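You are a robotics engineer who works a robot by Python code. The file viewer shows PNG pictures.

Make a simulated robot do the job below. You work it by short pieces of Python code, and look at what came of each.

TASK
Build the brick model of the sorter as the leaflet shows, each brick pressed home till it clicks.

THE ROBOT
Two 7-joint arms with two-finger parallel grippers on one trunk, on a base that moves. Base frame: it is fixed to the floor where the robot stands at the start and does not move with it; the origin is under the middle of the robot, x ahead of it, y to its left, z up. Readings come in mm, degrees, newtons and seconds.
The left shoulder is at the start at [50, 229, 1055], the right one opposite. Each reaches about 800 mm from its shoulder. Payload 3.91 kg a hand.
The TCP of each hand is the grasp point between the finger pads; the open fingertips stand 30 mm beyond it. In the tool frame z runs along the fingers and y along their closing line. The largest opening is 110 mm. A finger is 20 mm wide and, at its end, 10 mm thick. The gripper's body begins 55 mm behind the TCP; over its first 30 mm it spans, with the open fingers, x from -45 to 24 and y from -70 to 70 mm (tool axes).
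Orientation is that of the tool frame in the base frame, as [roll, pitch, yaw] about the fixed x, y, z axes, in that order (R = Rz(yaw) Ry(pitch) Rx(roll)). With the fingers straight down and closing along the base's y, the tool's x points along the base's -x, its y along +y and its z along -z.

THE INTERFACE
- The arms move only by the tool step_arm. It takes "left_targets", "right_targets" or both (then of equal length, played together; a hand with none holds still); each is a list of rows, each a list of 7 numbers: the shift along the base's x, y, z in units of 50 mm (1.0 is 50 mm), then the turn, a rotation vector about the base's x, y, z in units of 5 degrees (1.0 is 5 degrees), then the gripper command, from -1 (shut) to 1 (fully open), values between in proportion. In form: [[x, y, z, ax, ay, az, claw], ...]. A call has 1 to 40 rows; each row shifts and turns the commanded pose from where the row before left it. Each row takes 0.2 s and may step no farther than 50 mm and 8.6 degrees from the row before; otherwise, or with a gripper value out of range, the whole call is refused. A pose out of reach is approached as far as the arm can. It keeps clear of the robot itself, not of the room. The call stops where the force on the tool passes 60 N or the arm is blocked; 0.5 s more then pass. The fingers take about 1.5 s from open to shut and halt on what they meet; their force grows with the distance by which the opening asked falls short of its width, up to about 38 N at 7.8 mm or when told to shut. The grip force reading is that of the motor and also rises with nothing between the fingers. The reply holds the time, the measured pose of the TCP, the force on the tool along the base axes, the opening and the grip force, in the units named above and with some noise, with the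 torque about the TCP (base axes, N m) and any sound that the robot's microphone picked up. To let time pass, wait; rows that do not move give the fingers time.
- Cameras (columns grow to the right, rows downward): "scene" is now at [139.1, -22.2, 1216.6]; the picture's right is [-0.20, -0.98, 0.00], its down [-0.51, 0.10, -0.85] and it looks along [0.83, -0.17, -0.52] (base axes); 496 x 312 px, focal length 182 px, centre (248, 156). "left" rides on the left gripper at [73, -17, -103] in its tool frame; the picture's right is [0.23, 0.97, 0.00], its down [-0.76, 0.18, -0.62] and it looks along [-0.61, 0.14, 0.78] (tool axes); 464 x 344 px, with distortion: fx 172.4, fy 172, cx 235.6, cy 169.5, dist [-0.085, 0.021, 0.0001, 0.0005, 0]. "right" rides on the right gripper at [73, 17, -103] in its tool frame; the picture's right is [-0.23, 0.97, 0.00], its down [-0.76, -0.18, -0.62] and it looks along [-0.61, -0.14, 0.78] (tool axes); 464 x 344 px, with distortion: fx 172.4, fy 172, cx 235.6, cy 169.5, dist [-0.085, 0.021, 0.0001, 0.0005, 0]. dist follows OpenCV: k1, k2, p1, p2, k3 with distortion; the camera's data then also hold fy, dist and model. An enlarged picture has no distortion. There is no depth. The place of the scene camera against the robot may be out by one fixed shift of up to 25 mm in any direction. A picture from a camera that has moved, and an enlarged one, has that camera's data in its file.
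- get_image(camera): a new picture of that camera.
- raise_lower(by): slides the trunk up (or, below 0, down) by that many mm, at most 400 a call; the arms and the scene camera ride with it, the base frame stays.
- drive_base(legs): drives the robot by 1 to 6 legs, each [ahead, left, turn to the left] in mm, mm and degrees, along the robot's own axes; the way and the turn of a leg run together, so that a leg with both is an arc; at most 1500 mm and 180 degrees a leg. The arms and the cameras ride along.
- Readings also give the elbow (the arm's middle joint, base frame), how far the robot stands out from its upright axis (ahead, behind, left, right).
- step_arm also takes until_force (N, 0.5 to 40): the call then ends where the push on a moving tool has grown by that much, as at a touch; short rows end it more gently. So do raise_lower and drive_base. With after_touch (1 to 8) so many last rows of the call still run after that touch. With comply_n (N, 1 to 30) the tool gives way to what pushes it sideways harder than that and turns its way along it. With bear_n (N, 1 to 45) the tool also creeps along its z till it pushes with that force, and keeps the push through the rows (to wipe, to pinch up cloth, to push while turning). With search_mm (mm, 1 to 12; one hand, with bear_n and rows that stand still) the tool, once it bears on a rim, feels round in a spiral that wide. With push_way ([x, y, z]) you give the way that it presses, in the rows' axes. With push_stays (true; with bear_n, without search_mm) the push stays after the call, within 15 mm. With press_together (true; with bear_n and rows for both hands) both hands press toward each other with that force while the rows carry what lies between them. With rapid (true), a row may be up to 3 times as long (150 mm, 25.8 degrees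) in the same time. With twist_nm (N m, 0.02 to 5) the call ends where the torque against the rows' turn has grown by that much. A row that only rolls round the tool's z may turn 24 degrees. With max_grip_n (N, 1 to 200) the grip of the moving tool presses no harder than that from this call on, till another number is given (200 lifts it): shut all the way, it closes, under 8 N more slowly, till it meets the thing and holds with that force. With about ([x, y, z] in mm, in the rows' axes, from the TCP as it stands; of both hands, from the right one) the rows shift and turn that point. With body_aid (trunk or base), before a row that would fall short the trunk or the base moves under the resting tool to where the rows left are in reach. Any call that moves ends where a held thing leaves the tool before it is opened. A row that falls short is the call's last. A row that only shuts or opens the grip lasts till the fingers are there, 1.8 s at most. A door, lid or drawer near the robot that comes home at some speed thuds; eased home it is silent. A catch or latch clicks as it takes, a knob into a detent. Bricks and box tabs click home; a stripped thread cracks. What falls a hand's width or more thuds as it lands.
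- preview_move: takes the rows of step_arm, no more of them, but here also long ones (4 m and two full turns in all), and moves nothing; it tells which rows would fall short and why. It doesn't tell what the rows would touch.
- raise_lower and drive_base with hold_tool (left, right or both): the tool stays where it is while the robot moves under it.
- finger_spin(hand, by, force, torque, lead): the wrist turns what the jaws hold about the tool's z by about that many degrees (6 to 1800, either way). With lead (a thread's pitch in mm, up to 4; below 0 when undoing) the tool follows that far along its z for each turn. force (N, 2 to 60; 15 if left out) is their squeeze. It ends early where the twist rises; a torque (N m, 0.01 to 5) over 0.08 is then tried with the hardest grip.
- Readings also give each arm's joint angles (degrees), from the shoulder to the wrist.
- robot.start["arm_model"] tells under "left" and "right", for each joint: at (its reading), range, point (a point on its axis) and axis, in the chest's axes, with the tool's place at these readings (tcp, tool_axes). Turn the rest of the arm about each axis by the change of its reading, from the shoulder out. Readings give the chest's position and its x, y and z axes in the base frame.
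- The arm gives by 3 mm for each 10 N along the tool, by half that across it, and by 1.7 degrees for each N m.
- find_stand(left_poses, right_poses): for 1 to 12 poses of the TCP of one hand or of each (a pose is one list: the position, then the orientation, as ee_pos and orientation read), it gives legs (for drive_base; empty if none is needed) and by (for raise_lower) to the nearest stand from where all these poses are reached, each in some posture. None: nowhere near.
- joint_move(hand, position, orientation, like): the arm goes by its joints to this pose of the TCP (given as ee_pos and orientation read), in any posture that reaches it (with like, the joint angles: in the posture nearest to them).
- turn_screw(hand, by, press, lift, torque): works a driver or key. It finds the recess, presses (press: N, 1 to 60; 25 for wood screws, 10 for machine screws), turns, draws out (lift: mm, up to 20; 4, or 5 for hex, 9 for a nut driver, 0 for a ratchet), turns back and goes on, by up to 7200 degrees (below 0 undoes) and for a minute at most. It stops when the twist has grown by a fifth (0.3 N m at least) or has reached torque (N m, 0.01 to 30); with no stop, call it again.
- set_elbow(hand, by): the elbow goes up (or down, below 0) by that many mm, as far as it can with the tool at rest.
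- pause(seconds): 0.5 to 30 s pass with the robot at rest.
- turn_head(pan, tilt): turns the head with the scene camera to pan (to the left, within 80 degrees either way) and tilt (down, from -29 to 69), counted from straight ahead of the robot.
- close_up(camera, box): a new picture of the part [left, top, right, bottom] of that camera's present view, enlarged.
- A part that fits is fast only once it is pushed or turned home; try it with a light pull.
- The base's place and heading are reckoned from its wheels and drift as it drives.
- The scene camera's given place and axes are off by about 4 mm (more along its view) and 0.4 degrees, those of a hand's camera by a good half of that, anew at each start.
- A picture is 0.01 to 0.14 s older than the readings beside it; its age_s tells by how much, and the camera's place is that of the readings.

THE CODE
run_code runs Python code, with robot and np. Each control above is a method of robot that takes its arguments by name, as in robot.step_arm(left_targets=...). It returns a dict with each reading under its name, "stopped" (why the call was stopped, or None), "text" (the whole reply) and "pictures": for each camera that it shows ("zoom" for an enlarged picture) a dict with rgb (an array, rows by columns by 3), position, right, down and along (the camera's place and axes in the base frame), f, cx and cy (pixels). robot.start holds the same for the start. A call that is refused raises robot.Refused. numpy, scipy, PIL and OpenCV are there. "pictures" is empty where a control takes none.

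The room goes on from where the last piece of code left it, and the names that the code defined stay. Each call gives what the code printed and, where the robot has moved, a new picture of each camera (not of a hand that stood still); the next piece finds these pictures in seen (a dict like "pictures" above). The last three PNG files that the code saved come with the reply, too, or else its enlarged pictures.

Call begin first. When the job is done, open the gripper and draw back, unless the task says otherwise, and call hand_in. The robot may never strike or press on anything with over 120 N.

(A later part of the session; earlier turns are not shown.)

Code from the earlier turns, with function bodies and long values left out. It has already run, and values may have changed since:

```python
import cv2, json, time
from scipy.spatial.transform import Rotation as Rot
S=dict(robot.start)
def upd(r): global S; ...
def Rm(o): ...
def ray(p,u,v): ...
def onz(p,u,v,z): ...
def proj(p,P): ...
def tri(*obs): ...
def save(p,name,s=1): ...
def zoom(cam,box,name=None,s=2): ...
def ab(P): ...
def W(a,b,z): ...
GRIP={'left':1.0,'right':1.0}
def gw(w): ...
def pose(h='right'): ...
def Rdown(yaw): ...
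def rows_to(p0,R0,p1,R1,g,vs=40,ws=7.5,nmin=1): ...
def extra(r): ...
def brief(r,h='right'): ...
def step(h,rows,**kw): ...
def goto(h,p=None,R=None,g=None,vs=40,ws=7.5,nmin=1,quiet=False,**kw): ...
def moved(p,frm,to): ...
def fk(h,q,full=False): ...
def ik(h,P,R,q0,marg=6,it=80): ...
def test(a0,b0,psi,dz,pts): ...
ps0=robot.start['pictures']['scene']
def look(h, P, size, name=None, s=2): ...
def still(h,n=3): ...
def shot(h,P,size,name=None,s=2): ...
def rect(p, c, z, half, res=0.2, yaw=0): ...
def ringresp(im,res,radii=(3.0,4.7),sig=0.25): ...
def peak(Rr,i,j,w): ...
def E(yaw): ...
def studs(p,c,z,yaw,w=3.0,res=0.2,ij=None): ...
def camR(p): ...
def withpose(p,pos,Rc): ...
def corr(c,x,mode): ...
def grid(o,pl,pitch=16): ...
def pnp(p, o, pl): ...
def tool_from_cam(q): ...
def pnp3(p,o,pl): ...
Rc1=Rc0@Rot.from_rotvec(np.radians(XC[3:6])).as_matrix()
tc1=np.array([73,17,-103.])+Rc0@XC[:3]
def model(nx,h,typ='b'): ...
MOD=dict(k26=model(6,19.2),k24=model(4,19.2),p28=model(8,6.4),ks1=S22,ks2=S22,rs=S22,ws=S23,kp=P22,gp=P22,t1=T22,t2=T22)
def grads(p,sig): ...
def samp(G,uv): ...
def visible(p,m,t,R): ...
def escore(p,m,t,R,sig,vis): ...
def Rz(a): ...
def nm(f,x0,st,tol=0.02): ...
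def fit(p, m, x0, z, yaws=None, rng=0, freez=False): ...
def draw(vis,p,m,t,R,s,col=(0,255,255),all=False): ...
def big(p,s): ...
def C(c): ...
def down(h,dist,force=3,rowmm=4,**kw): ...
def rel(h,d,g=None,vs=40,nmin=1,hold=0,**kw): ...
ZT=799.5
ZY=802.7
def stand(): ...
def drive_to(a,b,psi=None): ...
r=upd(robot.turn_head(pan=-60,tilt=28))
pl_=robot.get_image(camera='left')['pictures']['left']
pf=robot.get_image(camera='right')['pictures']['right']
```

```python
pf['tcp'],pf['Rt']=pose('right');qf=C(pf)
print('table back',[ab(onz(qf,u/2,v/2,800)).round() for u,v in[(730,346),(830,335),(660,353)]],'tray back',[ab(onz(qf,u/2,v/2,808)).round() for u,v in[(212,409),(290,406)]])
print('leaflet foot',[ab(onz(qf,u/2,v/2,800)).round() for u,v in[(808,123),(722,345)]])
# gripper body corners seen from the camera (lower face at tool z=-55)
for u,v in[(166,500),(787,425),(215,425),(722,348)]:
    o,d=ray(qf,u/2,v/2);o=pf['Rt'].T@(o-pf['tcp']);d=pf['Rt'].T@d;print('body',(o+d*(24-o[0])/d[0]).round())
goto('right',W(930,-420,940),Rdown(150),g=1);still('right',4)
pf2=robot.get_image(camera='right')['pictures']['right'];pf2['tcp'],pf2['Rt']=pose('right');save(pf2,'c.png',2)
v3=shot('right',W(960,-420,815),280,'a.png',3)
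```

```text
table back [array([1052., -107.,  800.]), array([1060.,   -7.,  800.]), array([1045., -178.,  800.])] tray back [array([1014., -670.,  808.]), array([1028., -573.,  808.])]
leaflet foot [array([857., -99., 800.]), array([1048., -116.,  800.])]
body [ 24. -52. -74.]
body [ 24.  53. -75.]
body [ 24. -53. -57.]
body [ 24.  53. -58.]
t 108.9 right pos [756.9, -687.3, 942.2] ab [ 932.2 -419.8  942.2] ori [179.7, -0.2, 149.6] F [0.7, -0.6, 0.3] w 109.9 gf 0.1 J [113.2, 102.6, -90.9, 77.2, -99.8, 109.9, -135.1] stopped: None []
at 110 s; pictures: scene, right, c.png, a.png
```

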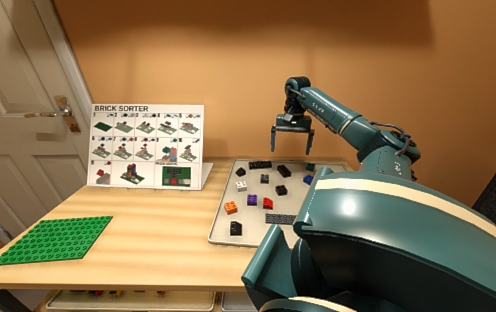

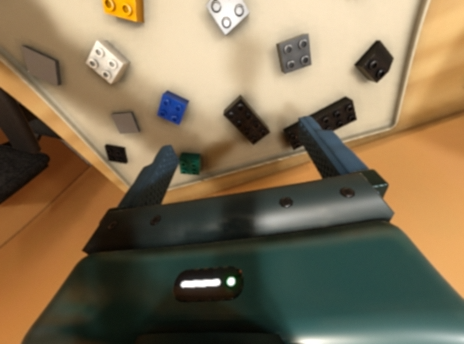

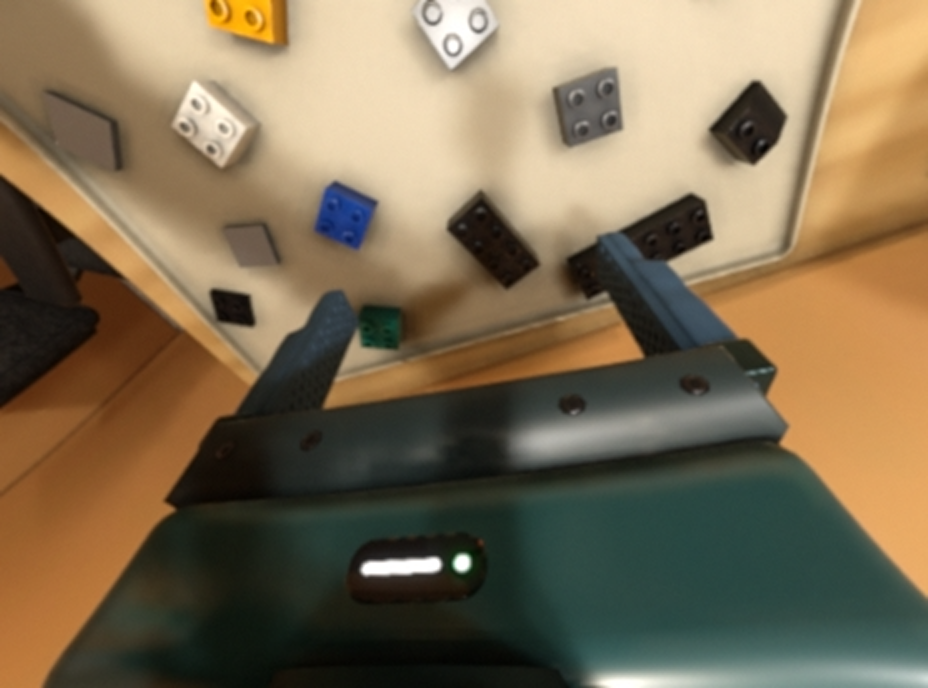

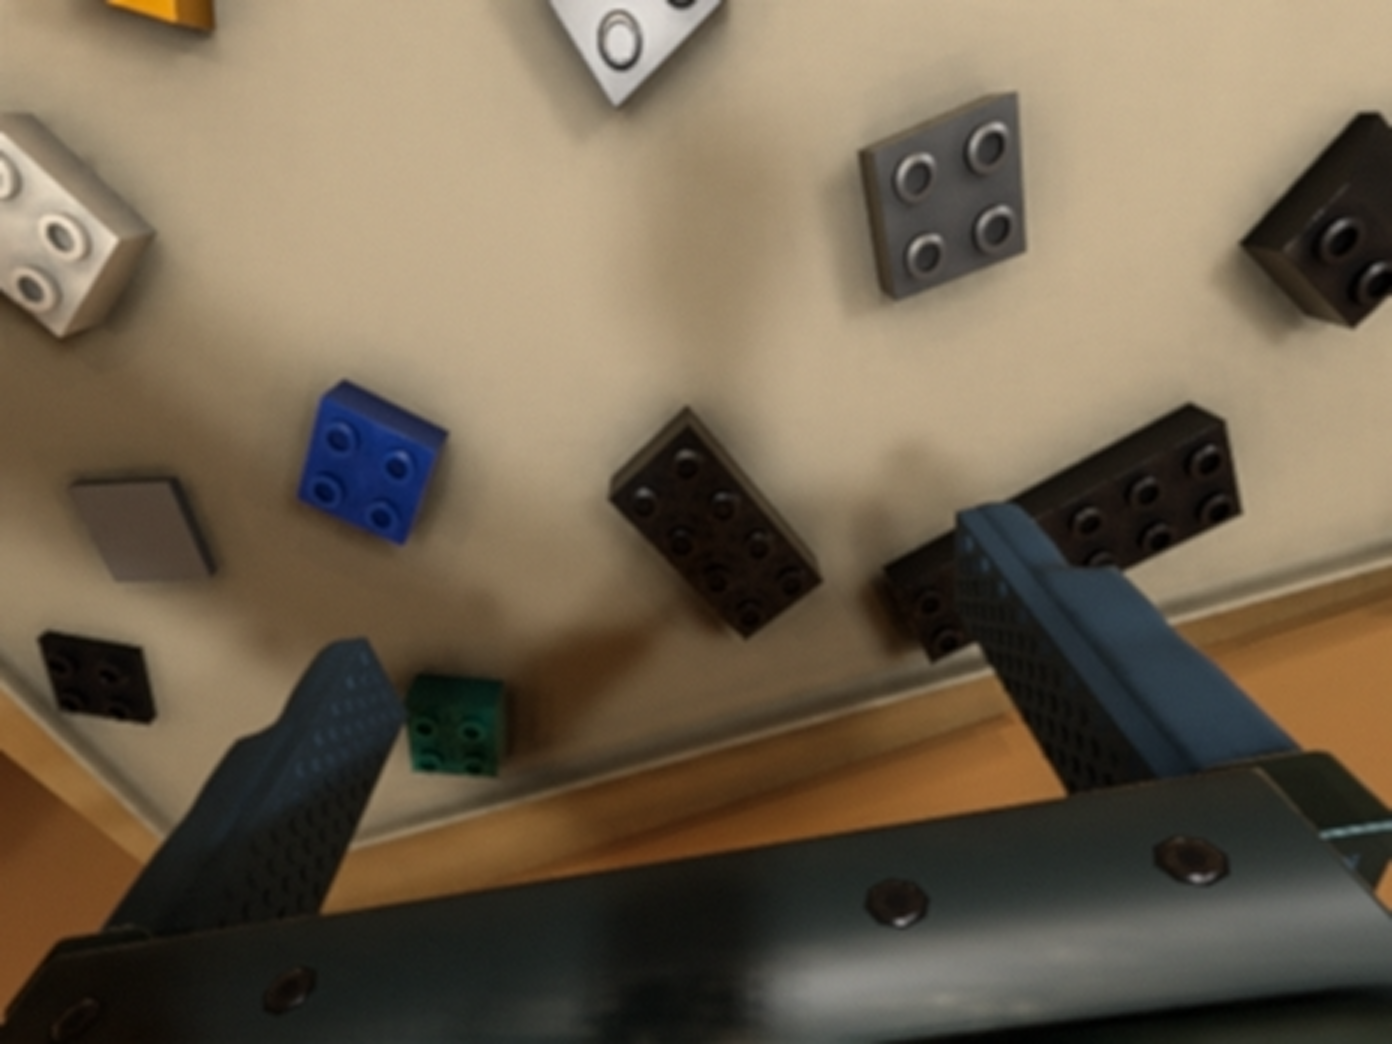

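```python
def grads(p,sig):
    key='_g%.2f'%sig
    if key not in p:
        f=cv2.GaussianBlur(p['rgb'].astype(np.float32)/100,(0,0),sig)
        p[key]=np.concatenate([cv2.Sobel(f,cv2.CV_32F,1,0,ksize=3),cv2.Sobel(f,cv2.CV_32F,0,1,ksize=3)],2)/8*sig
    return p[key]
POS={}
q=C(v3);vis=big(q,3)
for k,(u,v),ys in[('k26',(1075,548),range(0,180,6)),('k24',(716,528),range(0,180,8)),('teal',(455,737),range(0,90,10)),('blue',(365,470),range(0,90,10)),('dg',(950,195),range(0,90,10)),('t1',(135,530),range(0,90,10)),('kp',(95,682),range(0,90,10))]:
    m=MOD[k];X=onz(q,u/3,v/3,ZY+m['h']);x,s=fit(q,m,[X[0],X[1],0],ZY,ys,2.5);print(k,x.round(1),round(s,3),ab(np.r_[x[:2],0]).round(),'yaw to table',round(x[2]+18));POS[k]=np.r_[x[:2],ZY,x[2]]
    draw(vis,q,m,POS[k][:3],Rz(x[2]),3)
save(vis,'a.png')
q=C(pf2);vis=big(q,3)
for k,(u,v),ys in[('ks1',(750,122),range(0,360,12)),('w2',(207,122),range(0,90,10)),('t2',(82,130),range(0,90,10))]:
    m=MOD[k];X=onz(q,u/2,v/2,ZY+m['h']*.8);x,s=fit(q,m,[X[0],X[1],0],ZY,ys,2.5);print(k,x.round(1),round(s,3),ab(np.r_[x[:2],0]).round(),'yaw to table',round(x[2]+18));POS[k]=np.r_[x[:2],ZY,x[2]]
    draw(vis,q,m,POS[k][:3],Rz(x[2]),3)
save(vis,'b.png')
print('table back',[ab(onz(q,u/2,v/2,ZT)).round() for u,v in[(920,225),(760,272),(450,377)]])
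print('tray back rim',[ab(onz(q,u/2,v/2,808)).round() for u,v in[(780,255),(560,318),(340,379)]])
print('door foot',[ab(onz(ps0,u/3,v/3,0)).round() for u,v in[(375,625),(550,638),(225,615),(1400,738)]])
```

```text
k26 [ 860.6 -615.8   79.1] 0.174 [1009. -320.    0.] yaw to table 97
k24 [ 786.  -688.5  178.5] 0.222 [ 960. -412.    0.] yaw to table 197
teal [ 776.4 -806.9   40. ] 0.137 [ 988. -527.    0.] yaw to table 58
blue [ 701.7 -748.4   18.2] 0.222 [ 899. -495.    0.] yaw to table 36
dg [ 760.5 -594.4   65.6] 0.278 [ 907. -330.    0.] yaw to table 84
t1 [ 663.6 -821.1   49. ] 0.19 [ 885. -576.    0.] yaw to table 67
kp [ 676.8 -886.7   34.2] 0.251 [ 918. -634.    0.] yaw to table 52
ks1 [ 835.3 -522.3  104. ] 0.25 [ 956. -239.    0.] yaw to table 122
w2 [ 613.5 -757.7   -2.5] 0.228 [ 818. -531.    0.] yaw to table 15
t2 [ 552.9 -825.6   18.6] 0.201 [ 781. -614.    0.] yaw to table 37
table back [array([1090., -107.,  800.]), array([1081., -222.,  800.]), array([1077., -509.,  800.])]
tray back rim [array([1064., -214.,  808.]), array([1048., -389.,  808.]), array([1026., -603.,  808.])]
door foot [array([1117., 1210.,    0.]), array([1129.,  687.,    0.]), array([1101., 1677.,    0.]), array([ 1072., -1426.,     0.])]
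at 110 s; pictures: a.png, b.png
```

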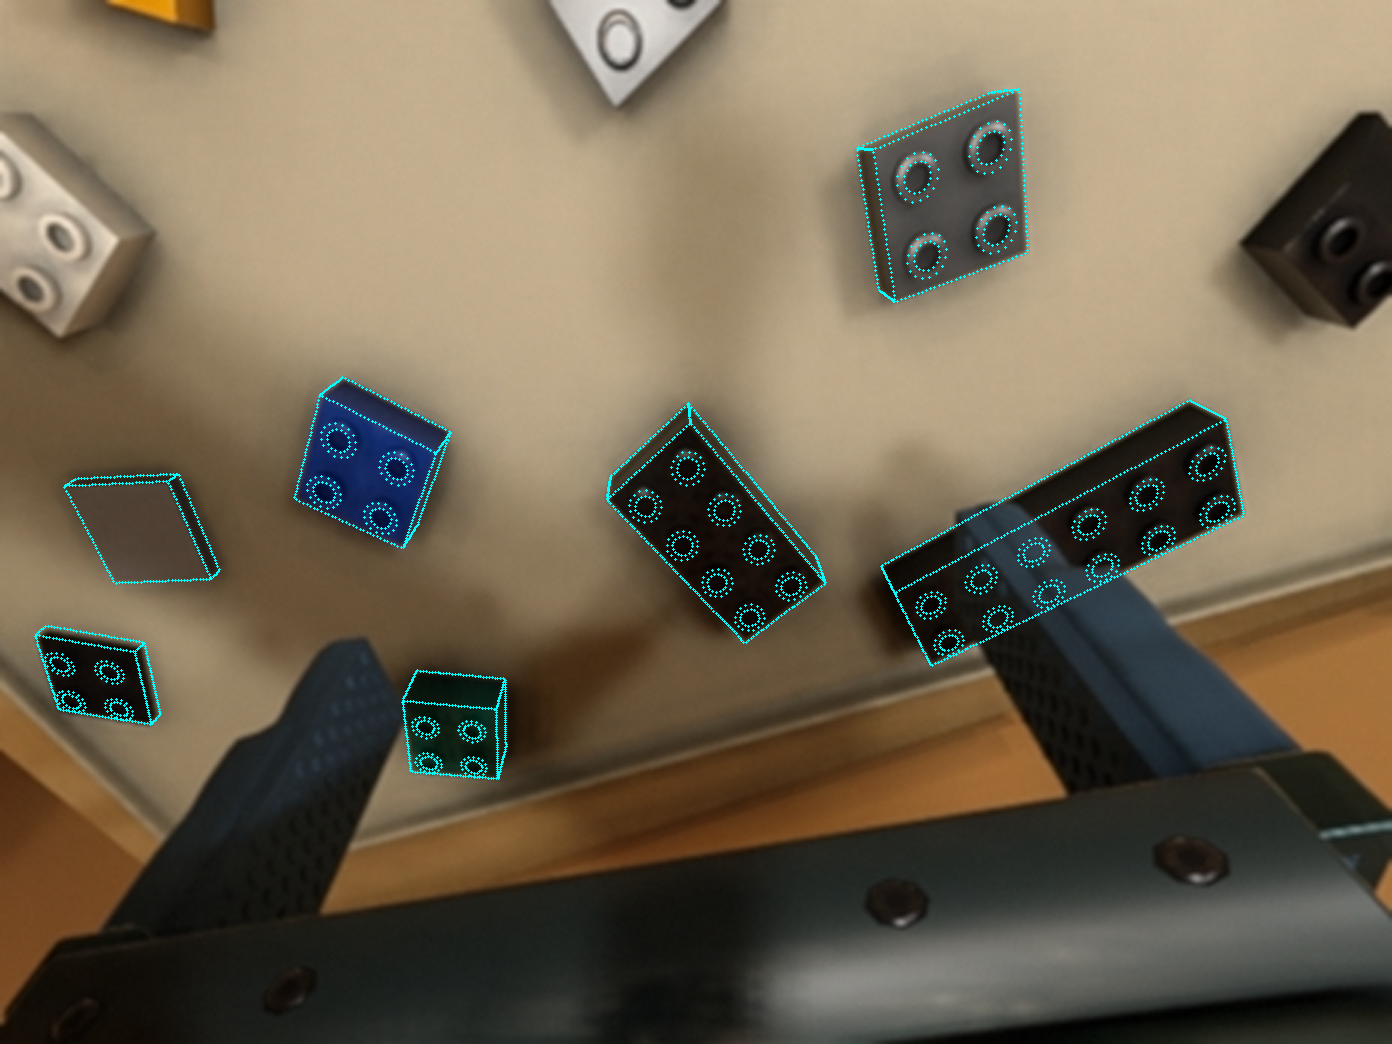

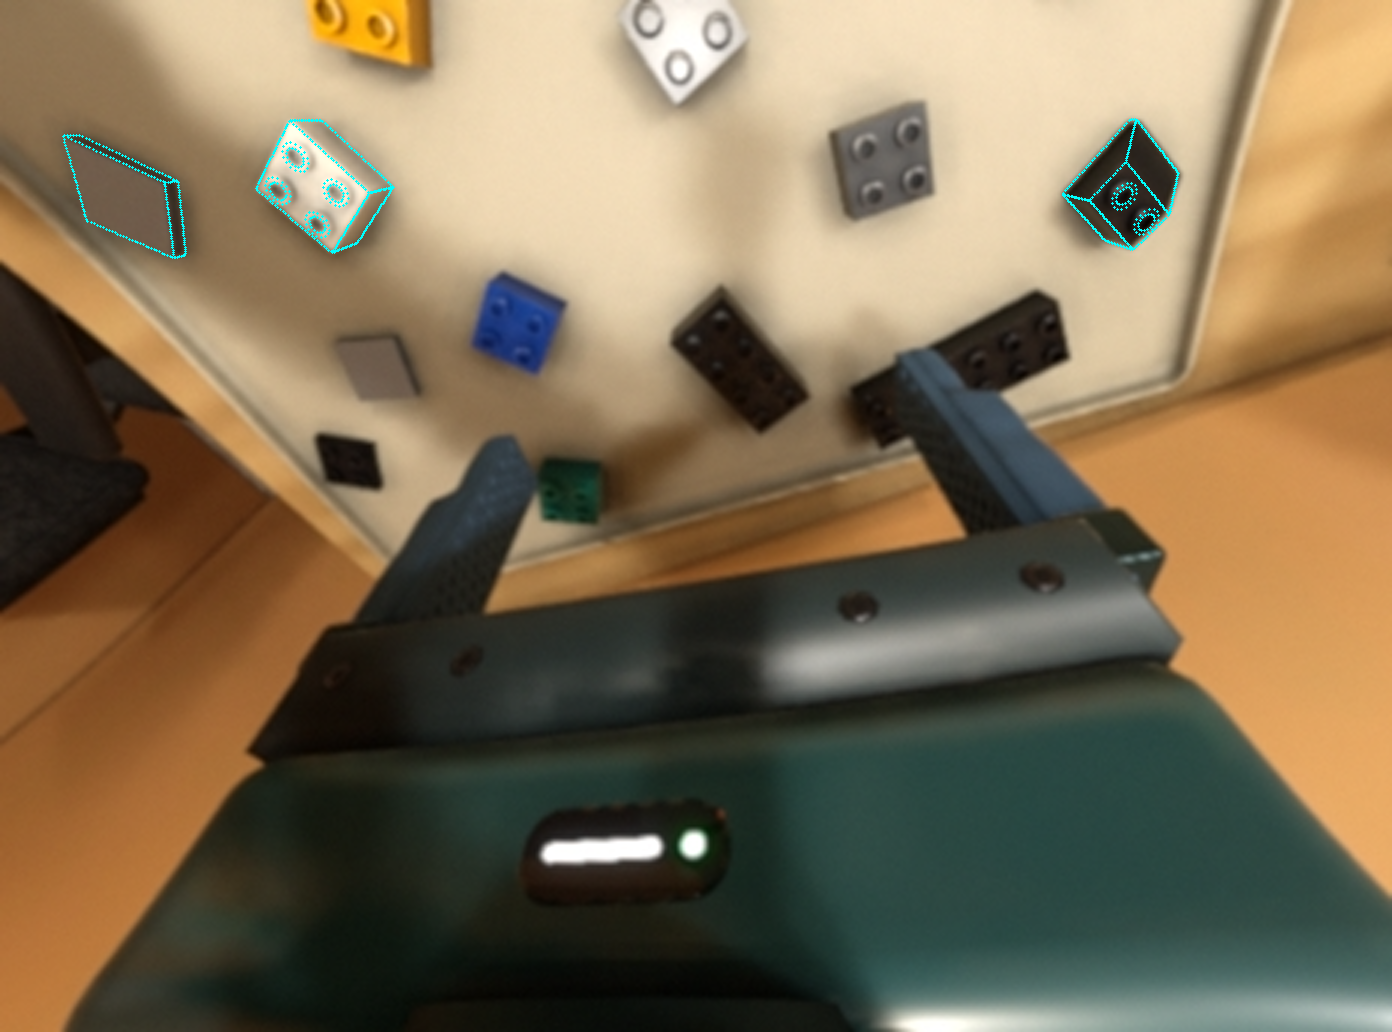

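```python
H='right'
def yaw_now():
    y=S['right_orientation'][2];j7=S['right_joint angles'][6]
    return y+360*round(((20-j7)-y)/360)   # unwrapped: j7 + yaw is about 20 +- 90
def mv(p=None,yaw=None,g=None,vs=40,ws=8,hold=0,nmin=1,**kw):
    p0,R0=pose(H);y0=yaw_now()
    p=p0 if p is None else np.array(p,float);yaw=y0 if yaw is None else yaw;g=GRIP[H] if g is None else g
    dy=yaw-y0;d=p-p0
    tilt=Rot.from_matrix(Rdown(y0)@R0.T).as_rotvec(degrees=True)
    n=int(max(nmin,np.ceil(np.linalg.norm(d)/vs),np.ceil(abs(dy)/ws)))
    rows=[list(map(float,np.r_[d/n/50,0,0,dy/n/5,g])) for _ in range(n)]
    rows[0][3]+=float(tilt[0]/5);rows[0][4]+=float(tilt[1]/5)
    r=step(H,rows+[[0,0,0,0,0,0,g]]*hold,**kw)
    if r['stopped'] or extra(r): brief(r)
    return r
def mvok(*a,**k):
    r=mv(*a,**k)
    if r['stopped'] or 'out of reach' in r['text']: raise RuntimeError('move fell short')
    return r
def travel(p,yaw,zs=910,g=None):
    p0,_=pose(H);zs=max(zs,p[2])
    if p0[2]<zs-8: mvok([p0[0],p0[1],zs],g=g)
    mvok([p[0],p[1],zs],yaw,g=g)
    if zs-p[2]>0.5: mvok(p,yaw,vs=25)
def gpt(k):
    x=POS[k];off=-(MOD[k]['nx']-2)*8-3 if MOD[k]['typ']=='s' else 0
    return x[:3]+Rz(x[3])[:,0]*off
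def nearyaw(k,want):
    m=MOD[k];per=90 if(m['nx']==2 and m['typ']!='s') else 180
    return POS[k][3]+per*round((want-POS[k][3])/per)
def fingers(vis,q,k,yaw,w,s,z):
    c=gpt(k)
    for sg in(-1,1):
        P=np.array([[c[0],c[1],z]])+np.array([[x,sg*y,0] for x,y in[(-10,w/2),(10,w/2),(10,w/2+10),(-10,w/2+10)]])@Rz(yaw).T
        cv2.polylines(vis,[((proj(q,P)+.5)*s).astype(np.int32)],True,(255,0,255),1)
def aim(k,want,w=50,rng=5,zs=910,name='a.png'):
    m=MOD[k];yaw=nearyaw(k,want);c=gpt(k)
    travel([c[0],c[1],POS[k][2]+30+45],yaw,zs,g=gw(w+14));still(H,3)
    q=C(shot(H,POS[k][:3]+[0,0,10],max(90,m['nx']*28)))
    x,s=fit(q,m,POS[k][[0,1,3]],POS[k][2],POS[k][3]+np.array([-8,0,8]),rng)
    print(k,'fit',x.round(1),'moved',(x-POS[k][[0,1,3]]).round(1),'score',round(s,3));POS[k][[0,1,3]]=x
    vis=big(q,2);draw(vis,q,m,POS[k][:3],Rz(x[2]),2);fingers(vis,q,k,nearyaw(k,want),w,2,POS[k][2]+3);save(vis,name)
    return q,vis
q,vis=aim('dg',66)
brief(r)
```

```text
dg fit [ 760.  -595.7   66. ] moved [-0.5 -1.3  0.4] score 0.289
t 113.8 right pos [760.8, -595.1, 878.9] ab [ 907.5 -330.9  878.9] ori [-179.9, 0.0, 65.6] F [0.1, -0.3, -0.5] w 64.2 gf 0.1 J [104.5, 98.7, -98.7, 87.6, -92.3, 95.6, -35.1] stopped: None []
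at 114 s; pictures: scene, right, a.png
```

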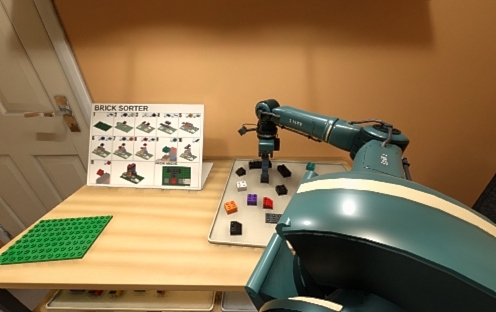

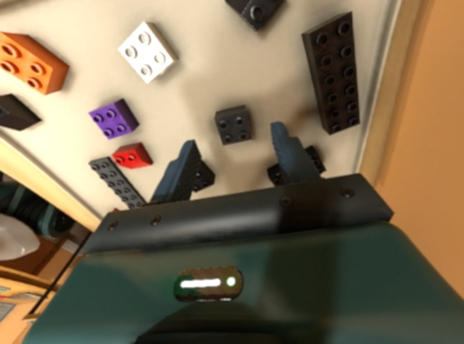

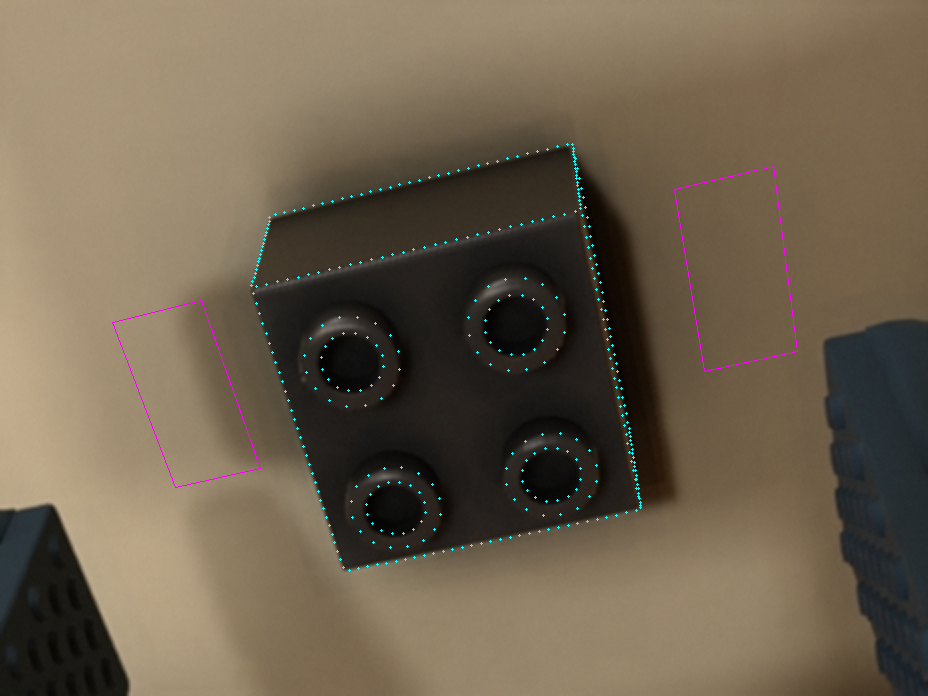

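```python
def grab(k,want,w=50,tip=None):
    m=MOD[k];yaw=nearyaw(k,want);c=gpt(k);z=POS[k][2];thin=m['h']<10
    mvok([c[0],c[1],z+30+26],yaw,g=gw(w),hold=2)
    if thin:
        mvok([c[0],c[1],z+30+9],yaw,vs=10,hold=1)
        r=down(H,13,2.5,1.5)
        zt=S['right_ee_pos'][2]-30;print('touch at',round(zt-z,1),bool(r['stopped']))
        if not r['stopped'] or zt-z>3: raise RuntimeError('odd touch')
        rel(H,[0,0,0.8 if tip is None else tip],hold=1)
    else:
        r=mv([c[0],c[1],z+30+(7 if tip is None else tip)],yaw,vs=5,until_force=5)
        if r['stopped']: raise RuntimeError('met something')
    r=step(H,[[0,0,0,0,0,0,-1]]);r=still(H,2)
    print('gripped',k,'w',S['right_gripper_width'],'gf',S['right_grip_force'],'F',S['right_contact_force'],'tip',round(S['right_ee_pos'][2]-30-z,1),extra(r))
    tcp,Rt=pose(H)
    HELD.clear();HELD.update(k=k,t=Rt.T@(POS[k][:3]-tcp),rel=90*round((POS[k][3]-yaw)/90))
    if m['nx']==2 and m['typ']!='s':HELD['rel']=0
    if not 27<S['right_gripper_width']<34: raise RuntimeError('bad width')
    rel(H,[0,0,12],vs=6);r=rel(H,[0,0,38],vs=20,hold=2)
    if r['stopped'] or extra(r):brief(r)
HELD={}
FL=np.diag([1,-1,-1.])
def toolview(z):
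    # the picture with its camera given in the tool frame
    return withpose({k:v for k,v in z.items() if not k.startswith('_g')},tc1,Rc1)
def heldpose(x): return np.array(x[:3]),Rot.from_euler('xyz',[0,x[3],x[4]],degrees=True).as_matrix()@FL@Rz(HELD['rel'])
def finger_mask(q,m,t,R,w=31):
    # points hidden by, or lying against, the fingers
    P=m['P']@R.T+t;o=np.array(q['position']);hid=np.zeros(len(P),bool)
    for s in np.linspace(0,0.5,40):
        X=P+s*(o-P);hid|=(abs(X[:,0])<10.8)&(abs(X[:,1])>w/2-0.6)&(abs(X[:,1])<w/2+14)&(X[:,2]<30.5)
    return hid
def inhand(name='b.png'):
    m=MOD[HELD['k']];tcp,Rt=pose(H)
    z=shot(H,tcp+Rt@(HELD['t']-[0,0,m['h']/2]),max(84,m['nx']*30));q=toolview(z)
    x=np.r_[HELD['t'][0],0,HELD['t'][2],0,0];t,R=heldpose(x);vis=visible(q,m,t,R)&~finger_mask(q,m,t,R)
    ppm=q['f']/np.dot(t-q['position'],q['along']);sg=lambda mm:round(max(0.9,mm*ppm),1)
    f=lambda x,s:-escore(q,m,*heldpose(x),sg(s),vis)
    best=[]
    for dx in(-2,0,2):
        y,s=nm(lambda y:f([y[0],y[1],y[2],0,0],0.7),x[:3]+[dx,0,0],[1,.7,1],0.05)
        y,s=nm(lambda y:f([y[0],y[1],y[2],0,0],0.25),y,[.3,.3,.4]);best.append((s,y))
    s,y=max(best,key=lambda b:b[0])
    y5,s5=nm(lambda y:f(y,0.25),np.r_[y,0,0],[.3,.3,.4,1,.7])
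    print('in hand: expected',HELD['t'].round(1),'fit',y.round(2),round(s,3),'with tilt/yaw',y5.round(2),round(s5,3))
    HELD['t']=y;HELD['y5']=y5
    im=big(q,2);draw(im,q,m,*heldpose(np.r_[y,0,0]),2)
    if name:save(im,name)
    return im
grab('dg',66);im=inhand()
```

```text
gripped dg w 30.8 gf 38.3 F [0.0, 0.3, -0.2] tip 6.4 []
in hand: expected [ 1.2  0.7 36.4] fit [ 0.49 -0.19 37.25] 0.31 with tilt/yaw [ 0.75 -0.15 37.18  0.77 -0.04] 0.323
at 119 s; pictures: scene, right, b.png
```

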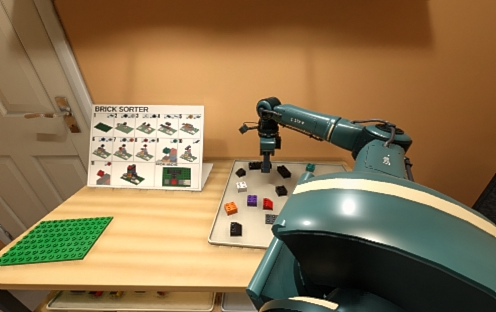

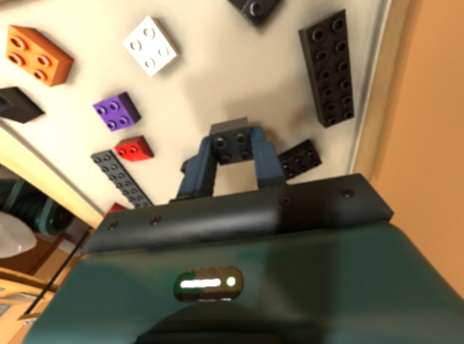

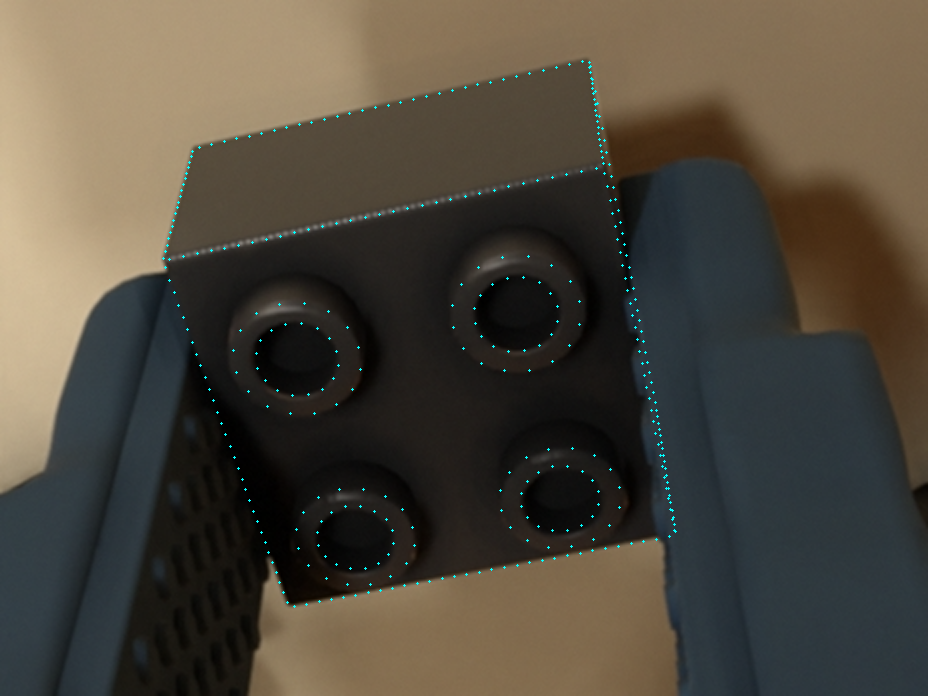

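```python
def setdown(a,b,yaw=72,z=None,w=48):
    z=ZT if z is None else z
    k=HELD['k'];t=HELD['t'];p=W(a,b,z)-Rdown(yaw)@t
    travel(p+[0,0,30],yaw);mvok(p+[0,0,6],yaw,vs=12,hold=1)
    r=down(H,12,3,1.5);tcp,Rt=pose(H);b_=tcp+Rt@t
    print('set down',k,'bottom at',round(b_[2]-z,1),'touch',bool(r['stopped']))
    if not r['stopped'] or abs(b_[2]-z)>3.5: raise RuntimeError('odd set-down')
    r=step(H,[[0,0,0,0,0,0,gw(w)]]);still(H,1)
    POS[k]=np.r_[b_[:2],z,yaw+HELD['rel']];HELD.clear()
    r=rel(H,[0,0,45],vs=15)
    if r['stopped'] or extra(r):brief(r)
setdown(730,-135)
q,vis=aim('blue',18);grab('blue',18);inhand();setdown(730,-88)
```

```text
set down dg bottom at -2.4 touch True
blue fit [ 701.9 -749.4   18.3] moved [ 0.1 -1.   0. ] score 0.267
gripped blue w 30.4 gf 38.4 F [0.7, -0.4, -0.4] tip 8.2 []
in hand: expected [ 0.8  0.1 38.2] fit [-0.08 -0.13 38.99] 0.313 with tilt/yaw [-0.05 -0.19 39.14  0.96  0.11] 0.323
set down blue bottom at -2.0 touch True
at 147 s; pictures: scene, right, a.png, b.png
```

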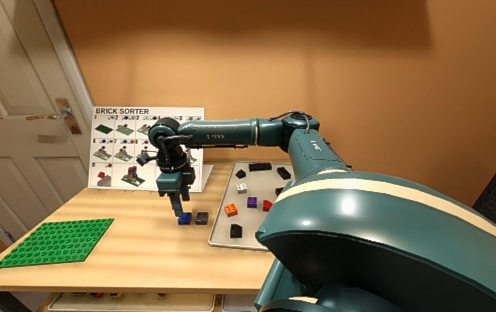

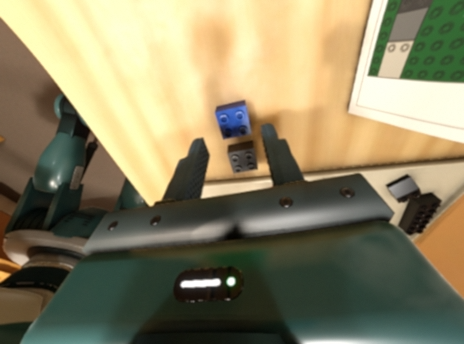

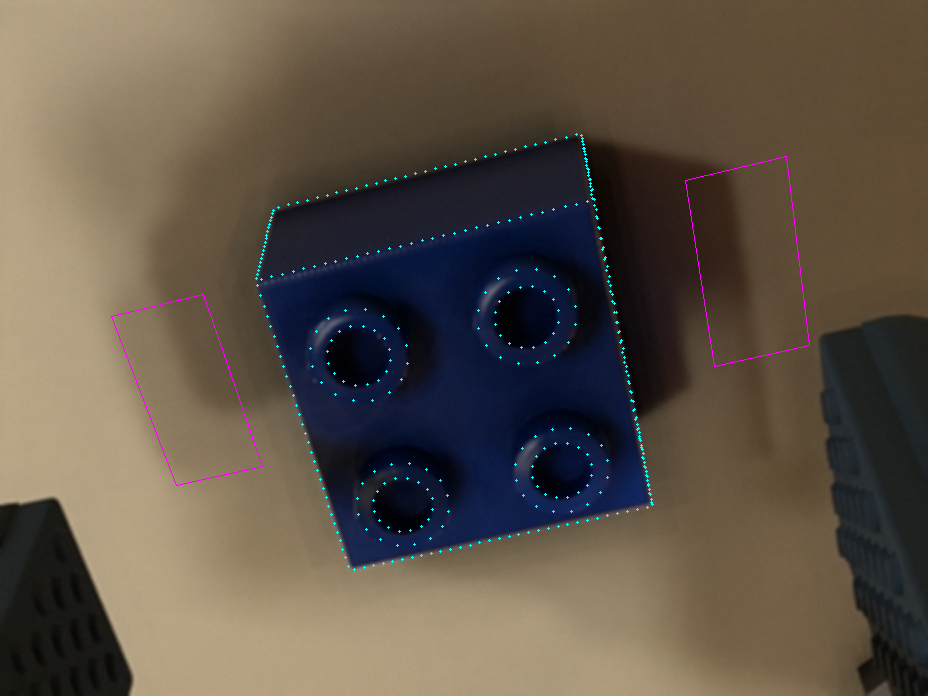

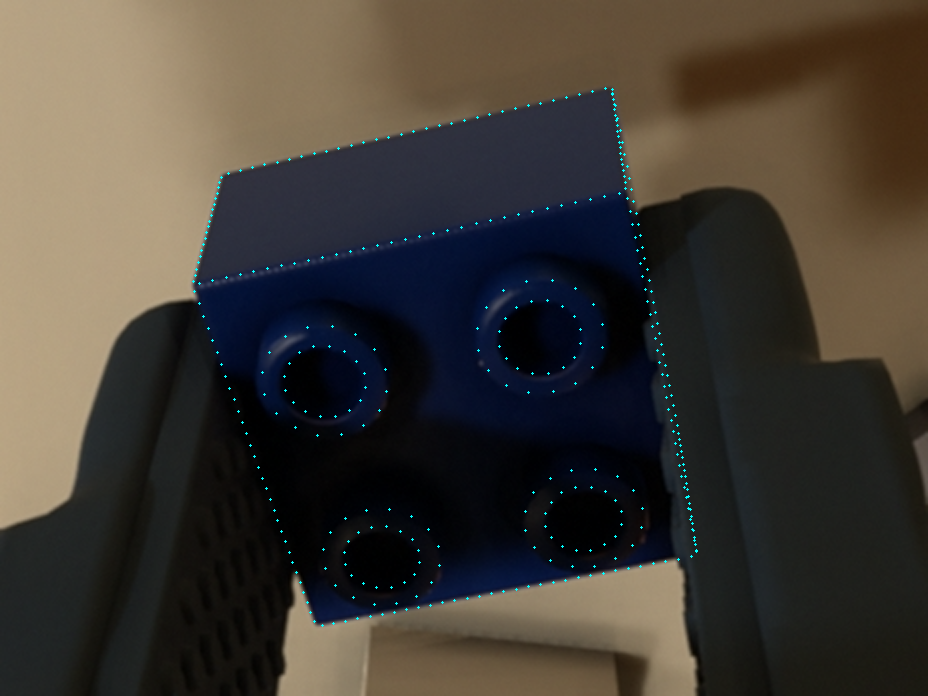

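```python
travel(W(790,-480,940),100,940,g=1);still(H,4)
v4=shot(H,W(770,-540,810),330);q=C(v4);vis=big(q,3)
old=dict(yel=(795,-478,range(0,90,10)),ws=(700,-592,range(0,360,12)),gp=(707,-497,range(0,90,10)),k22=(842,-385,range(0,90,10)),w2=(818,-531,range(0,90,10)),t2=(781,-614,range(0,90,10)))
for k,(a,b,ys) in old.items():
    m=MOD[k];X=W(a,b,0);x,s=fit(q,m,[X[0],X[1],0],ZY,ys,10);print(k,x.round(1),round(s,3),ab(np.r_[x[:2],0]).round(),'yaw to table',round(x[2]+18));POS[k]=np.r_[x[:2],ZY,x[2]]
    draw(vis,q,m,POS[k][:3],Rz(x[2]),3)
save(vis,'a.png');brief(r)
```

```text
yel [ 600.6 -691.3   31.5] 0.207 [ 785. -472.    0.] yaw to table 50
ws [ 485.9 -787.3  238.3] 0.099 [ 705. -599.    0.] yaw to table 256
gp [ 519.8 -687.7   29.5] 0.188 [ 707. -493.    0.] yaw to table 47
k22 [ 681.  -622.2   -6. ] 0.21 [ 840. -381.    0.] yaw to table 12
w2 [ 613.6 -758.2   -5.2] 0.206 [ 818. -531.    0.] yaw to table 13
t2 [ 553.3 -826.6   18. ] 0.141 [ 782. -615.    0.] yaw to table 36
t 151.6 right pos [602.8, -699.6, 937.9] ab [ 789.5 -479.1  937.9] ori [-179.9, 0.1, 99.9] F [-0.8, 0.1, -1.4] w 109.3 gf 0.0 J [85.0, 133.0, -77.2, 112.3, -83.3, 97.3, -78.4] stopped: None []
at 152 s; pictures: scene, right, a.png
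```

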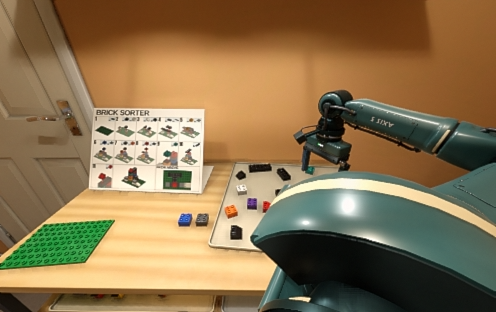

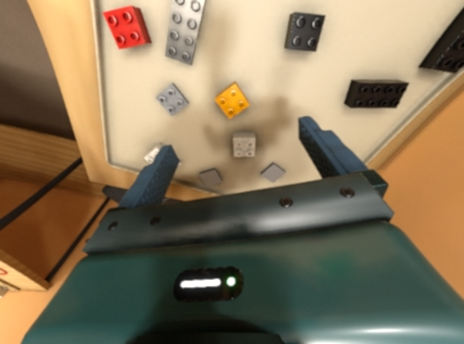

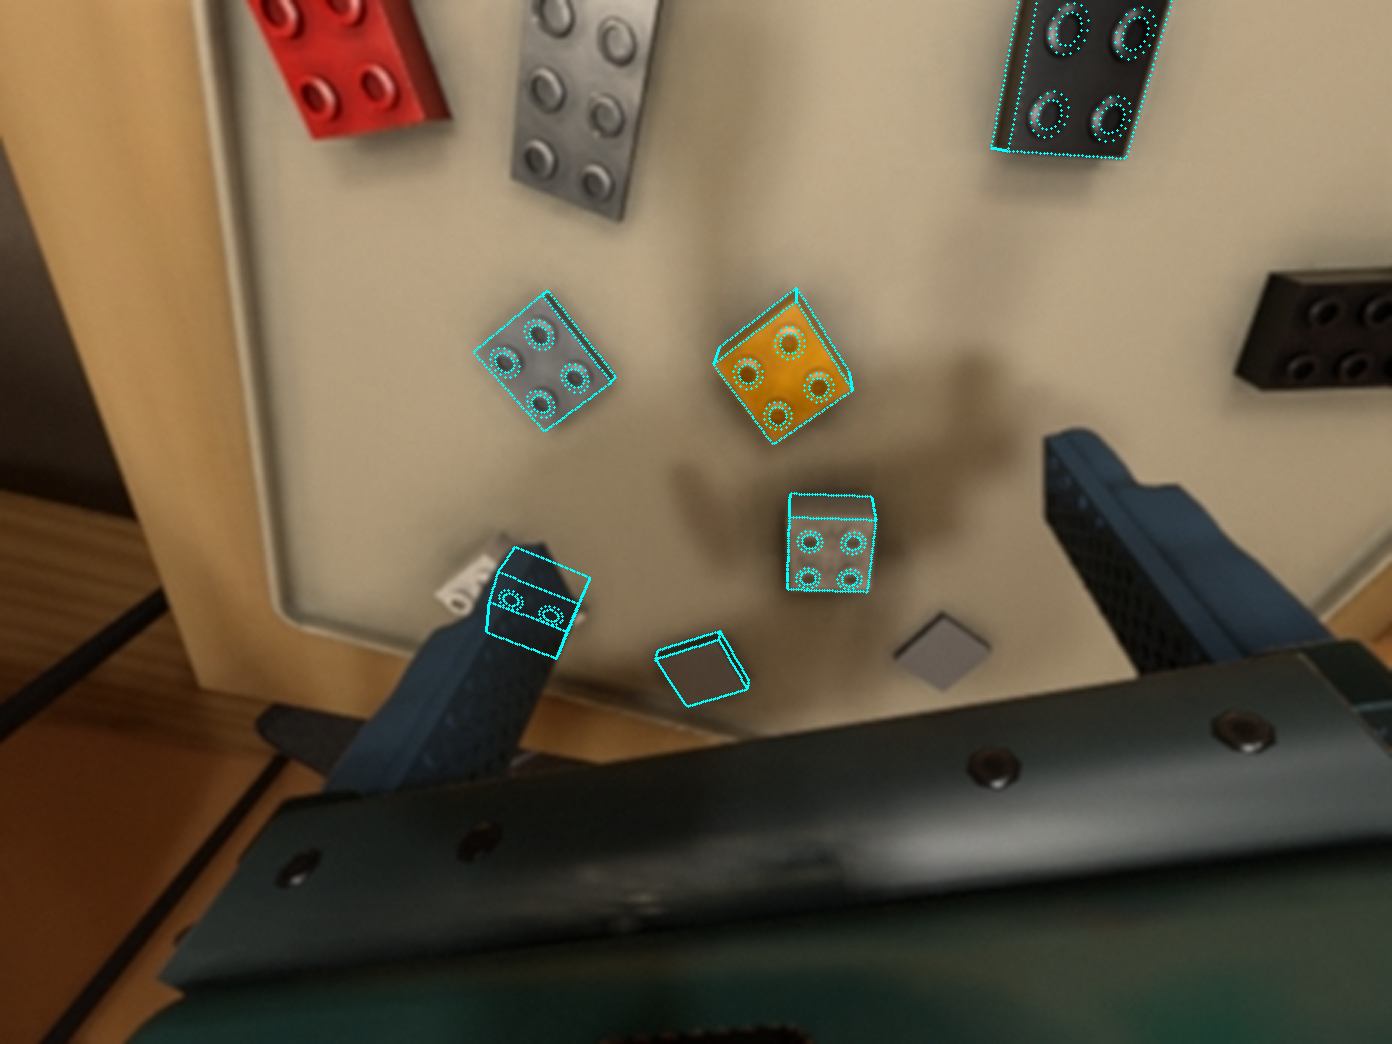

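```python
print('elbow',ab(np.array(S['right_elbow'])).round())
def stage(k,want,a,b,yaw=72,w=50):
    q,vis=aim(k,want,w,name='z_.png');grab(k,want,w);im=inhand(None);setdown(a,b,yaw)
    return np.hstack([cv2.resize(vis,(464,348),interpolation=cv2.INTER_AREA),cv2.resize(im,(464,348),interpolation=cv2.INTER_AREA)])
o=[stage('yel',31,730,6),stage('w2',85,670,-128),stage('k22',84,670,-81)]
save(np.vstack(o),'a.png')
```

```text
elbow [ 549. -653. 1087.]
yel fit [ 599.6 -691.8   32.4] moved [-1.  -0.5  0.8] score 0.326
gripped yel w 30.6 gf 38.4 F [0.1, -0.7, 0.1] tip 5.5 []
in hand: expected [-0.2 -0.1 35.5] fit [-0.58 -0.24 37.16] 0.286 with tilt/yaw [-0.33 -0.23 37.03  0.62  0.2 ] 0.293
set down yel bottom at -2.3 touch True
w2 fit [ 614.4 -759.2   -2.6] moved [ 0.7 -1.1  2.6] score 0.39
gripped w2 w 30.3 gf 37.9 F [0.3, 0.5, -0.2] tip 6.3 []
in hand: expected [ 0.  -1.2 36.3] fit [-2.000e-02  0.000e+00  3.741e+01] 0.365 with tilt/yaw [-0.12 -0.04 37.31 -0.42  0.32] 0.372
set down w2 bottom at -0.9 touch True
k22 fit [ 680.5 -623.    -6.1] moved [-0.5 -0.8 -0.1] score 0.265
gripped k22 w 30.4 gf 38.2 F [-0.3, -0.4, 0.0] tip 7.0 []
in hand: expected [ 0.   0.9 37. ] fit [-1.49 -0.13 38.87] 0.327 with tilt/yaw [-1.55 -0.25 39.06  1.21  0.31] 0.348
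set down k22 bottom at -2.8 touch True
at 208 s; pictures: scene, right, z_.png, a.png
```

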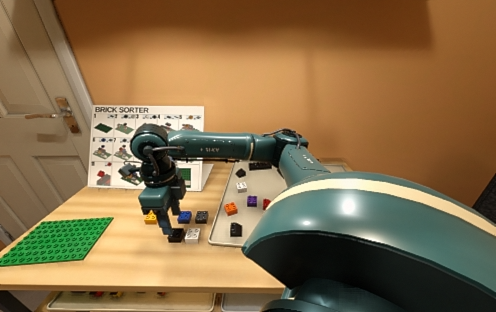

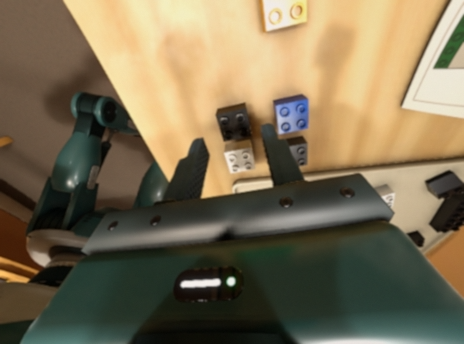

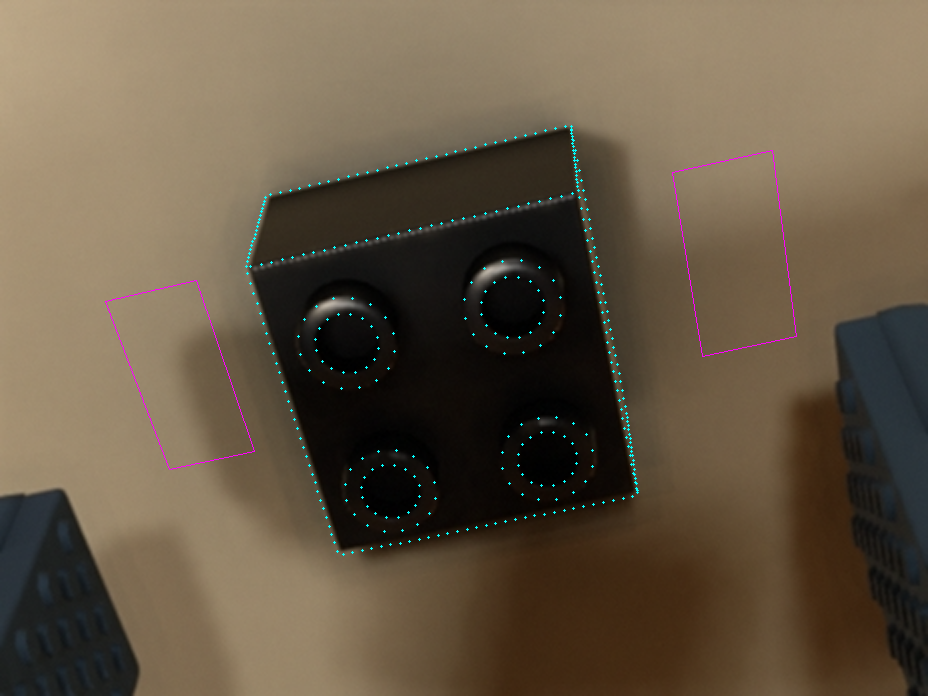

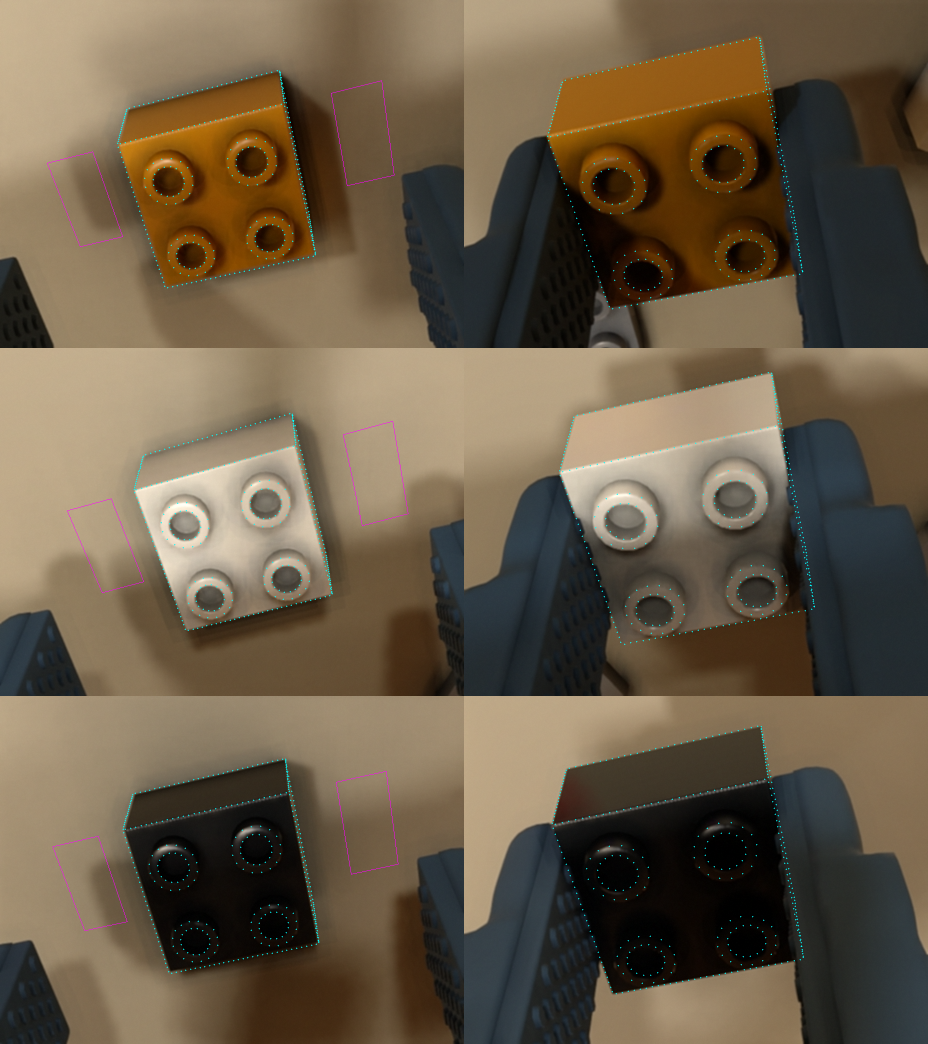

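```python
o=[stage('teal',40,730,-41)]
o.append(stage('k24',0,790,-15))
mvok(W(790,-300,915),90)
q,vis=aim('ks1',104,46,name='b.png')
save(np.vstack(o),'a.png')
```

```text
teal fit [ 776.8 -807.1   40.4] moved [ 0.4 -0.2  0.4] score 0.244
gripped teal w 30.5 gf 38.3 F [0.4, -0.9, 0.3] tip 8.1 []
in hand: expected [ 0.6  0.2 38.1] fit [-1.74 -0.17 39.47] 0.31 with tilt/yaw [-1.67 -0.17 39.5   0.35 -0.05] 0.313
set down teal bottom at -2.4 touch True
k24 fit [ 785.2 -689.6  178.8] moved [-0.9 -1.1  0.3] score 0.258
gripped k24 w 30.4 gf 38.2 F [-0.4, 1.1, 0.6] tip 6.2 []
in hand: expected [ 0.1 -1.1 36.2] fit [-1.06 -0.05 37.18] 0.264 with tilt/yaw [-1.09 -0.08 37.18 -0.06  0.16] 0.266
set down k24 bottom at -1.5 touch True
ks1 fit [ 834.2 -524.5  104.4] moved [-1.  -2.3  0.5] score 0.264
at 252 s; pictures: scene, right, z_.png, b.png, a.png
```

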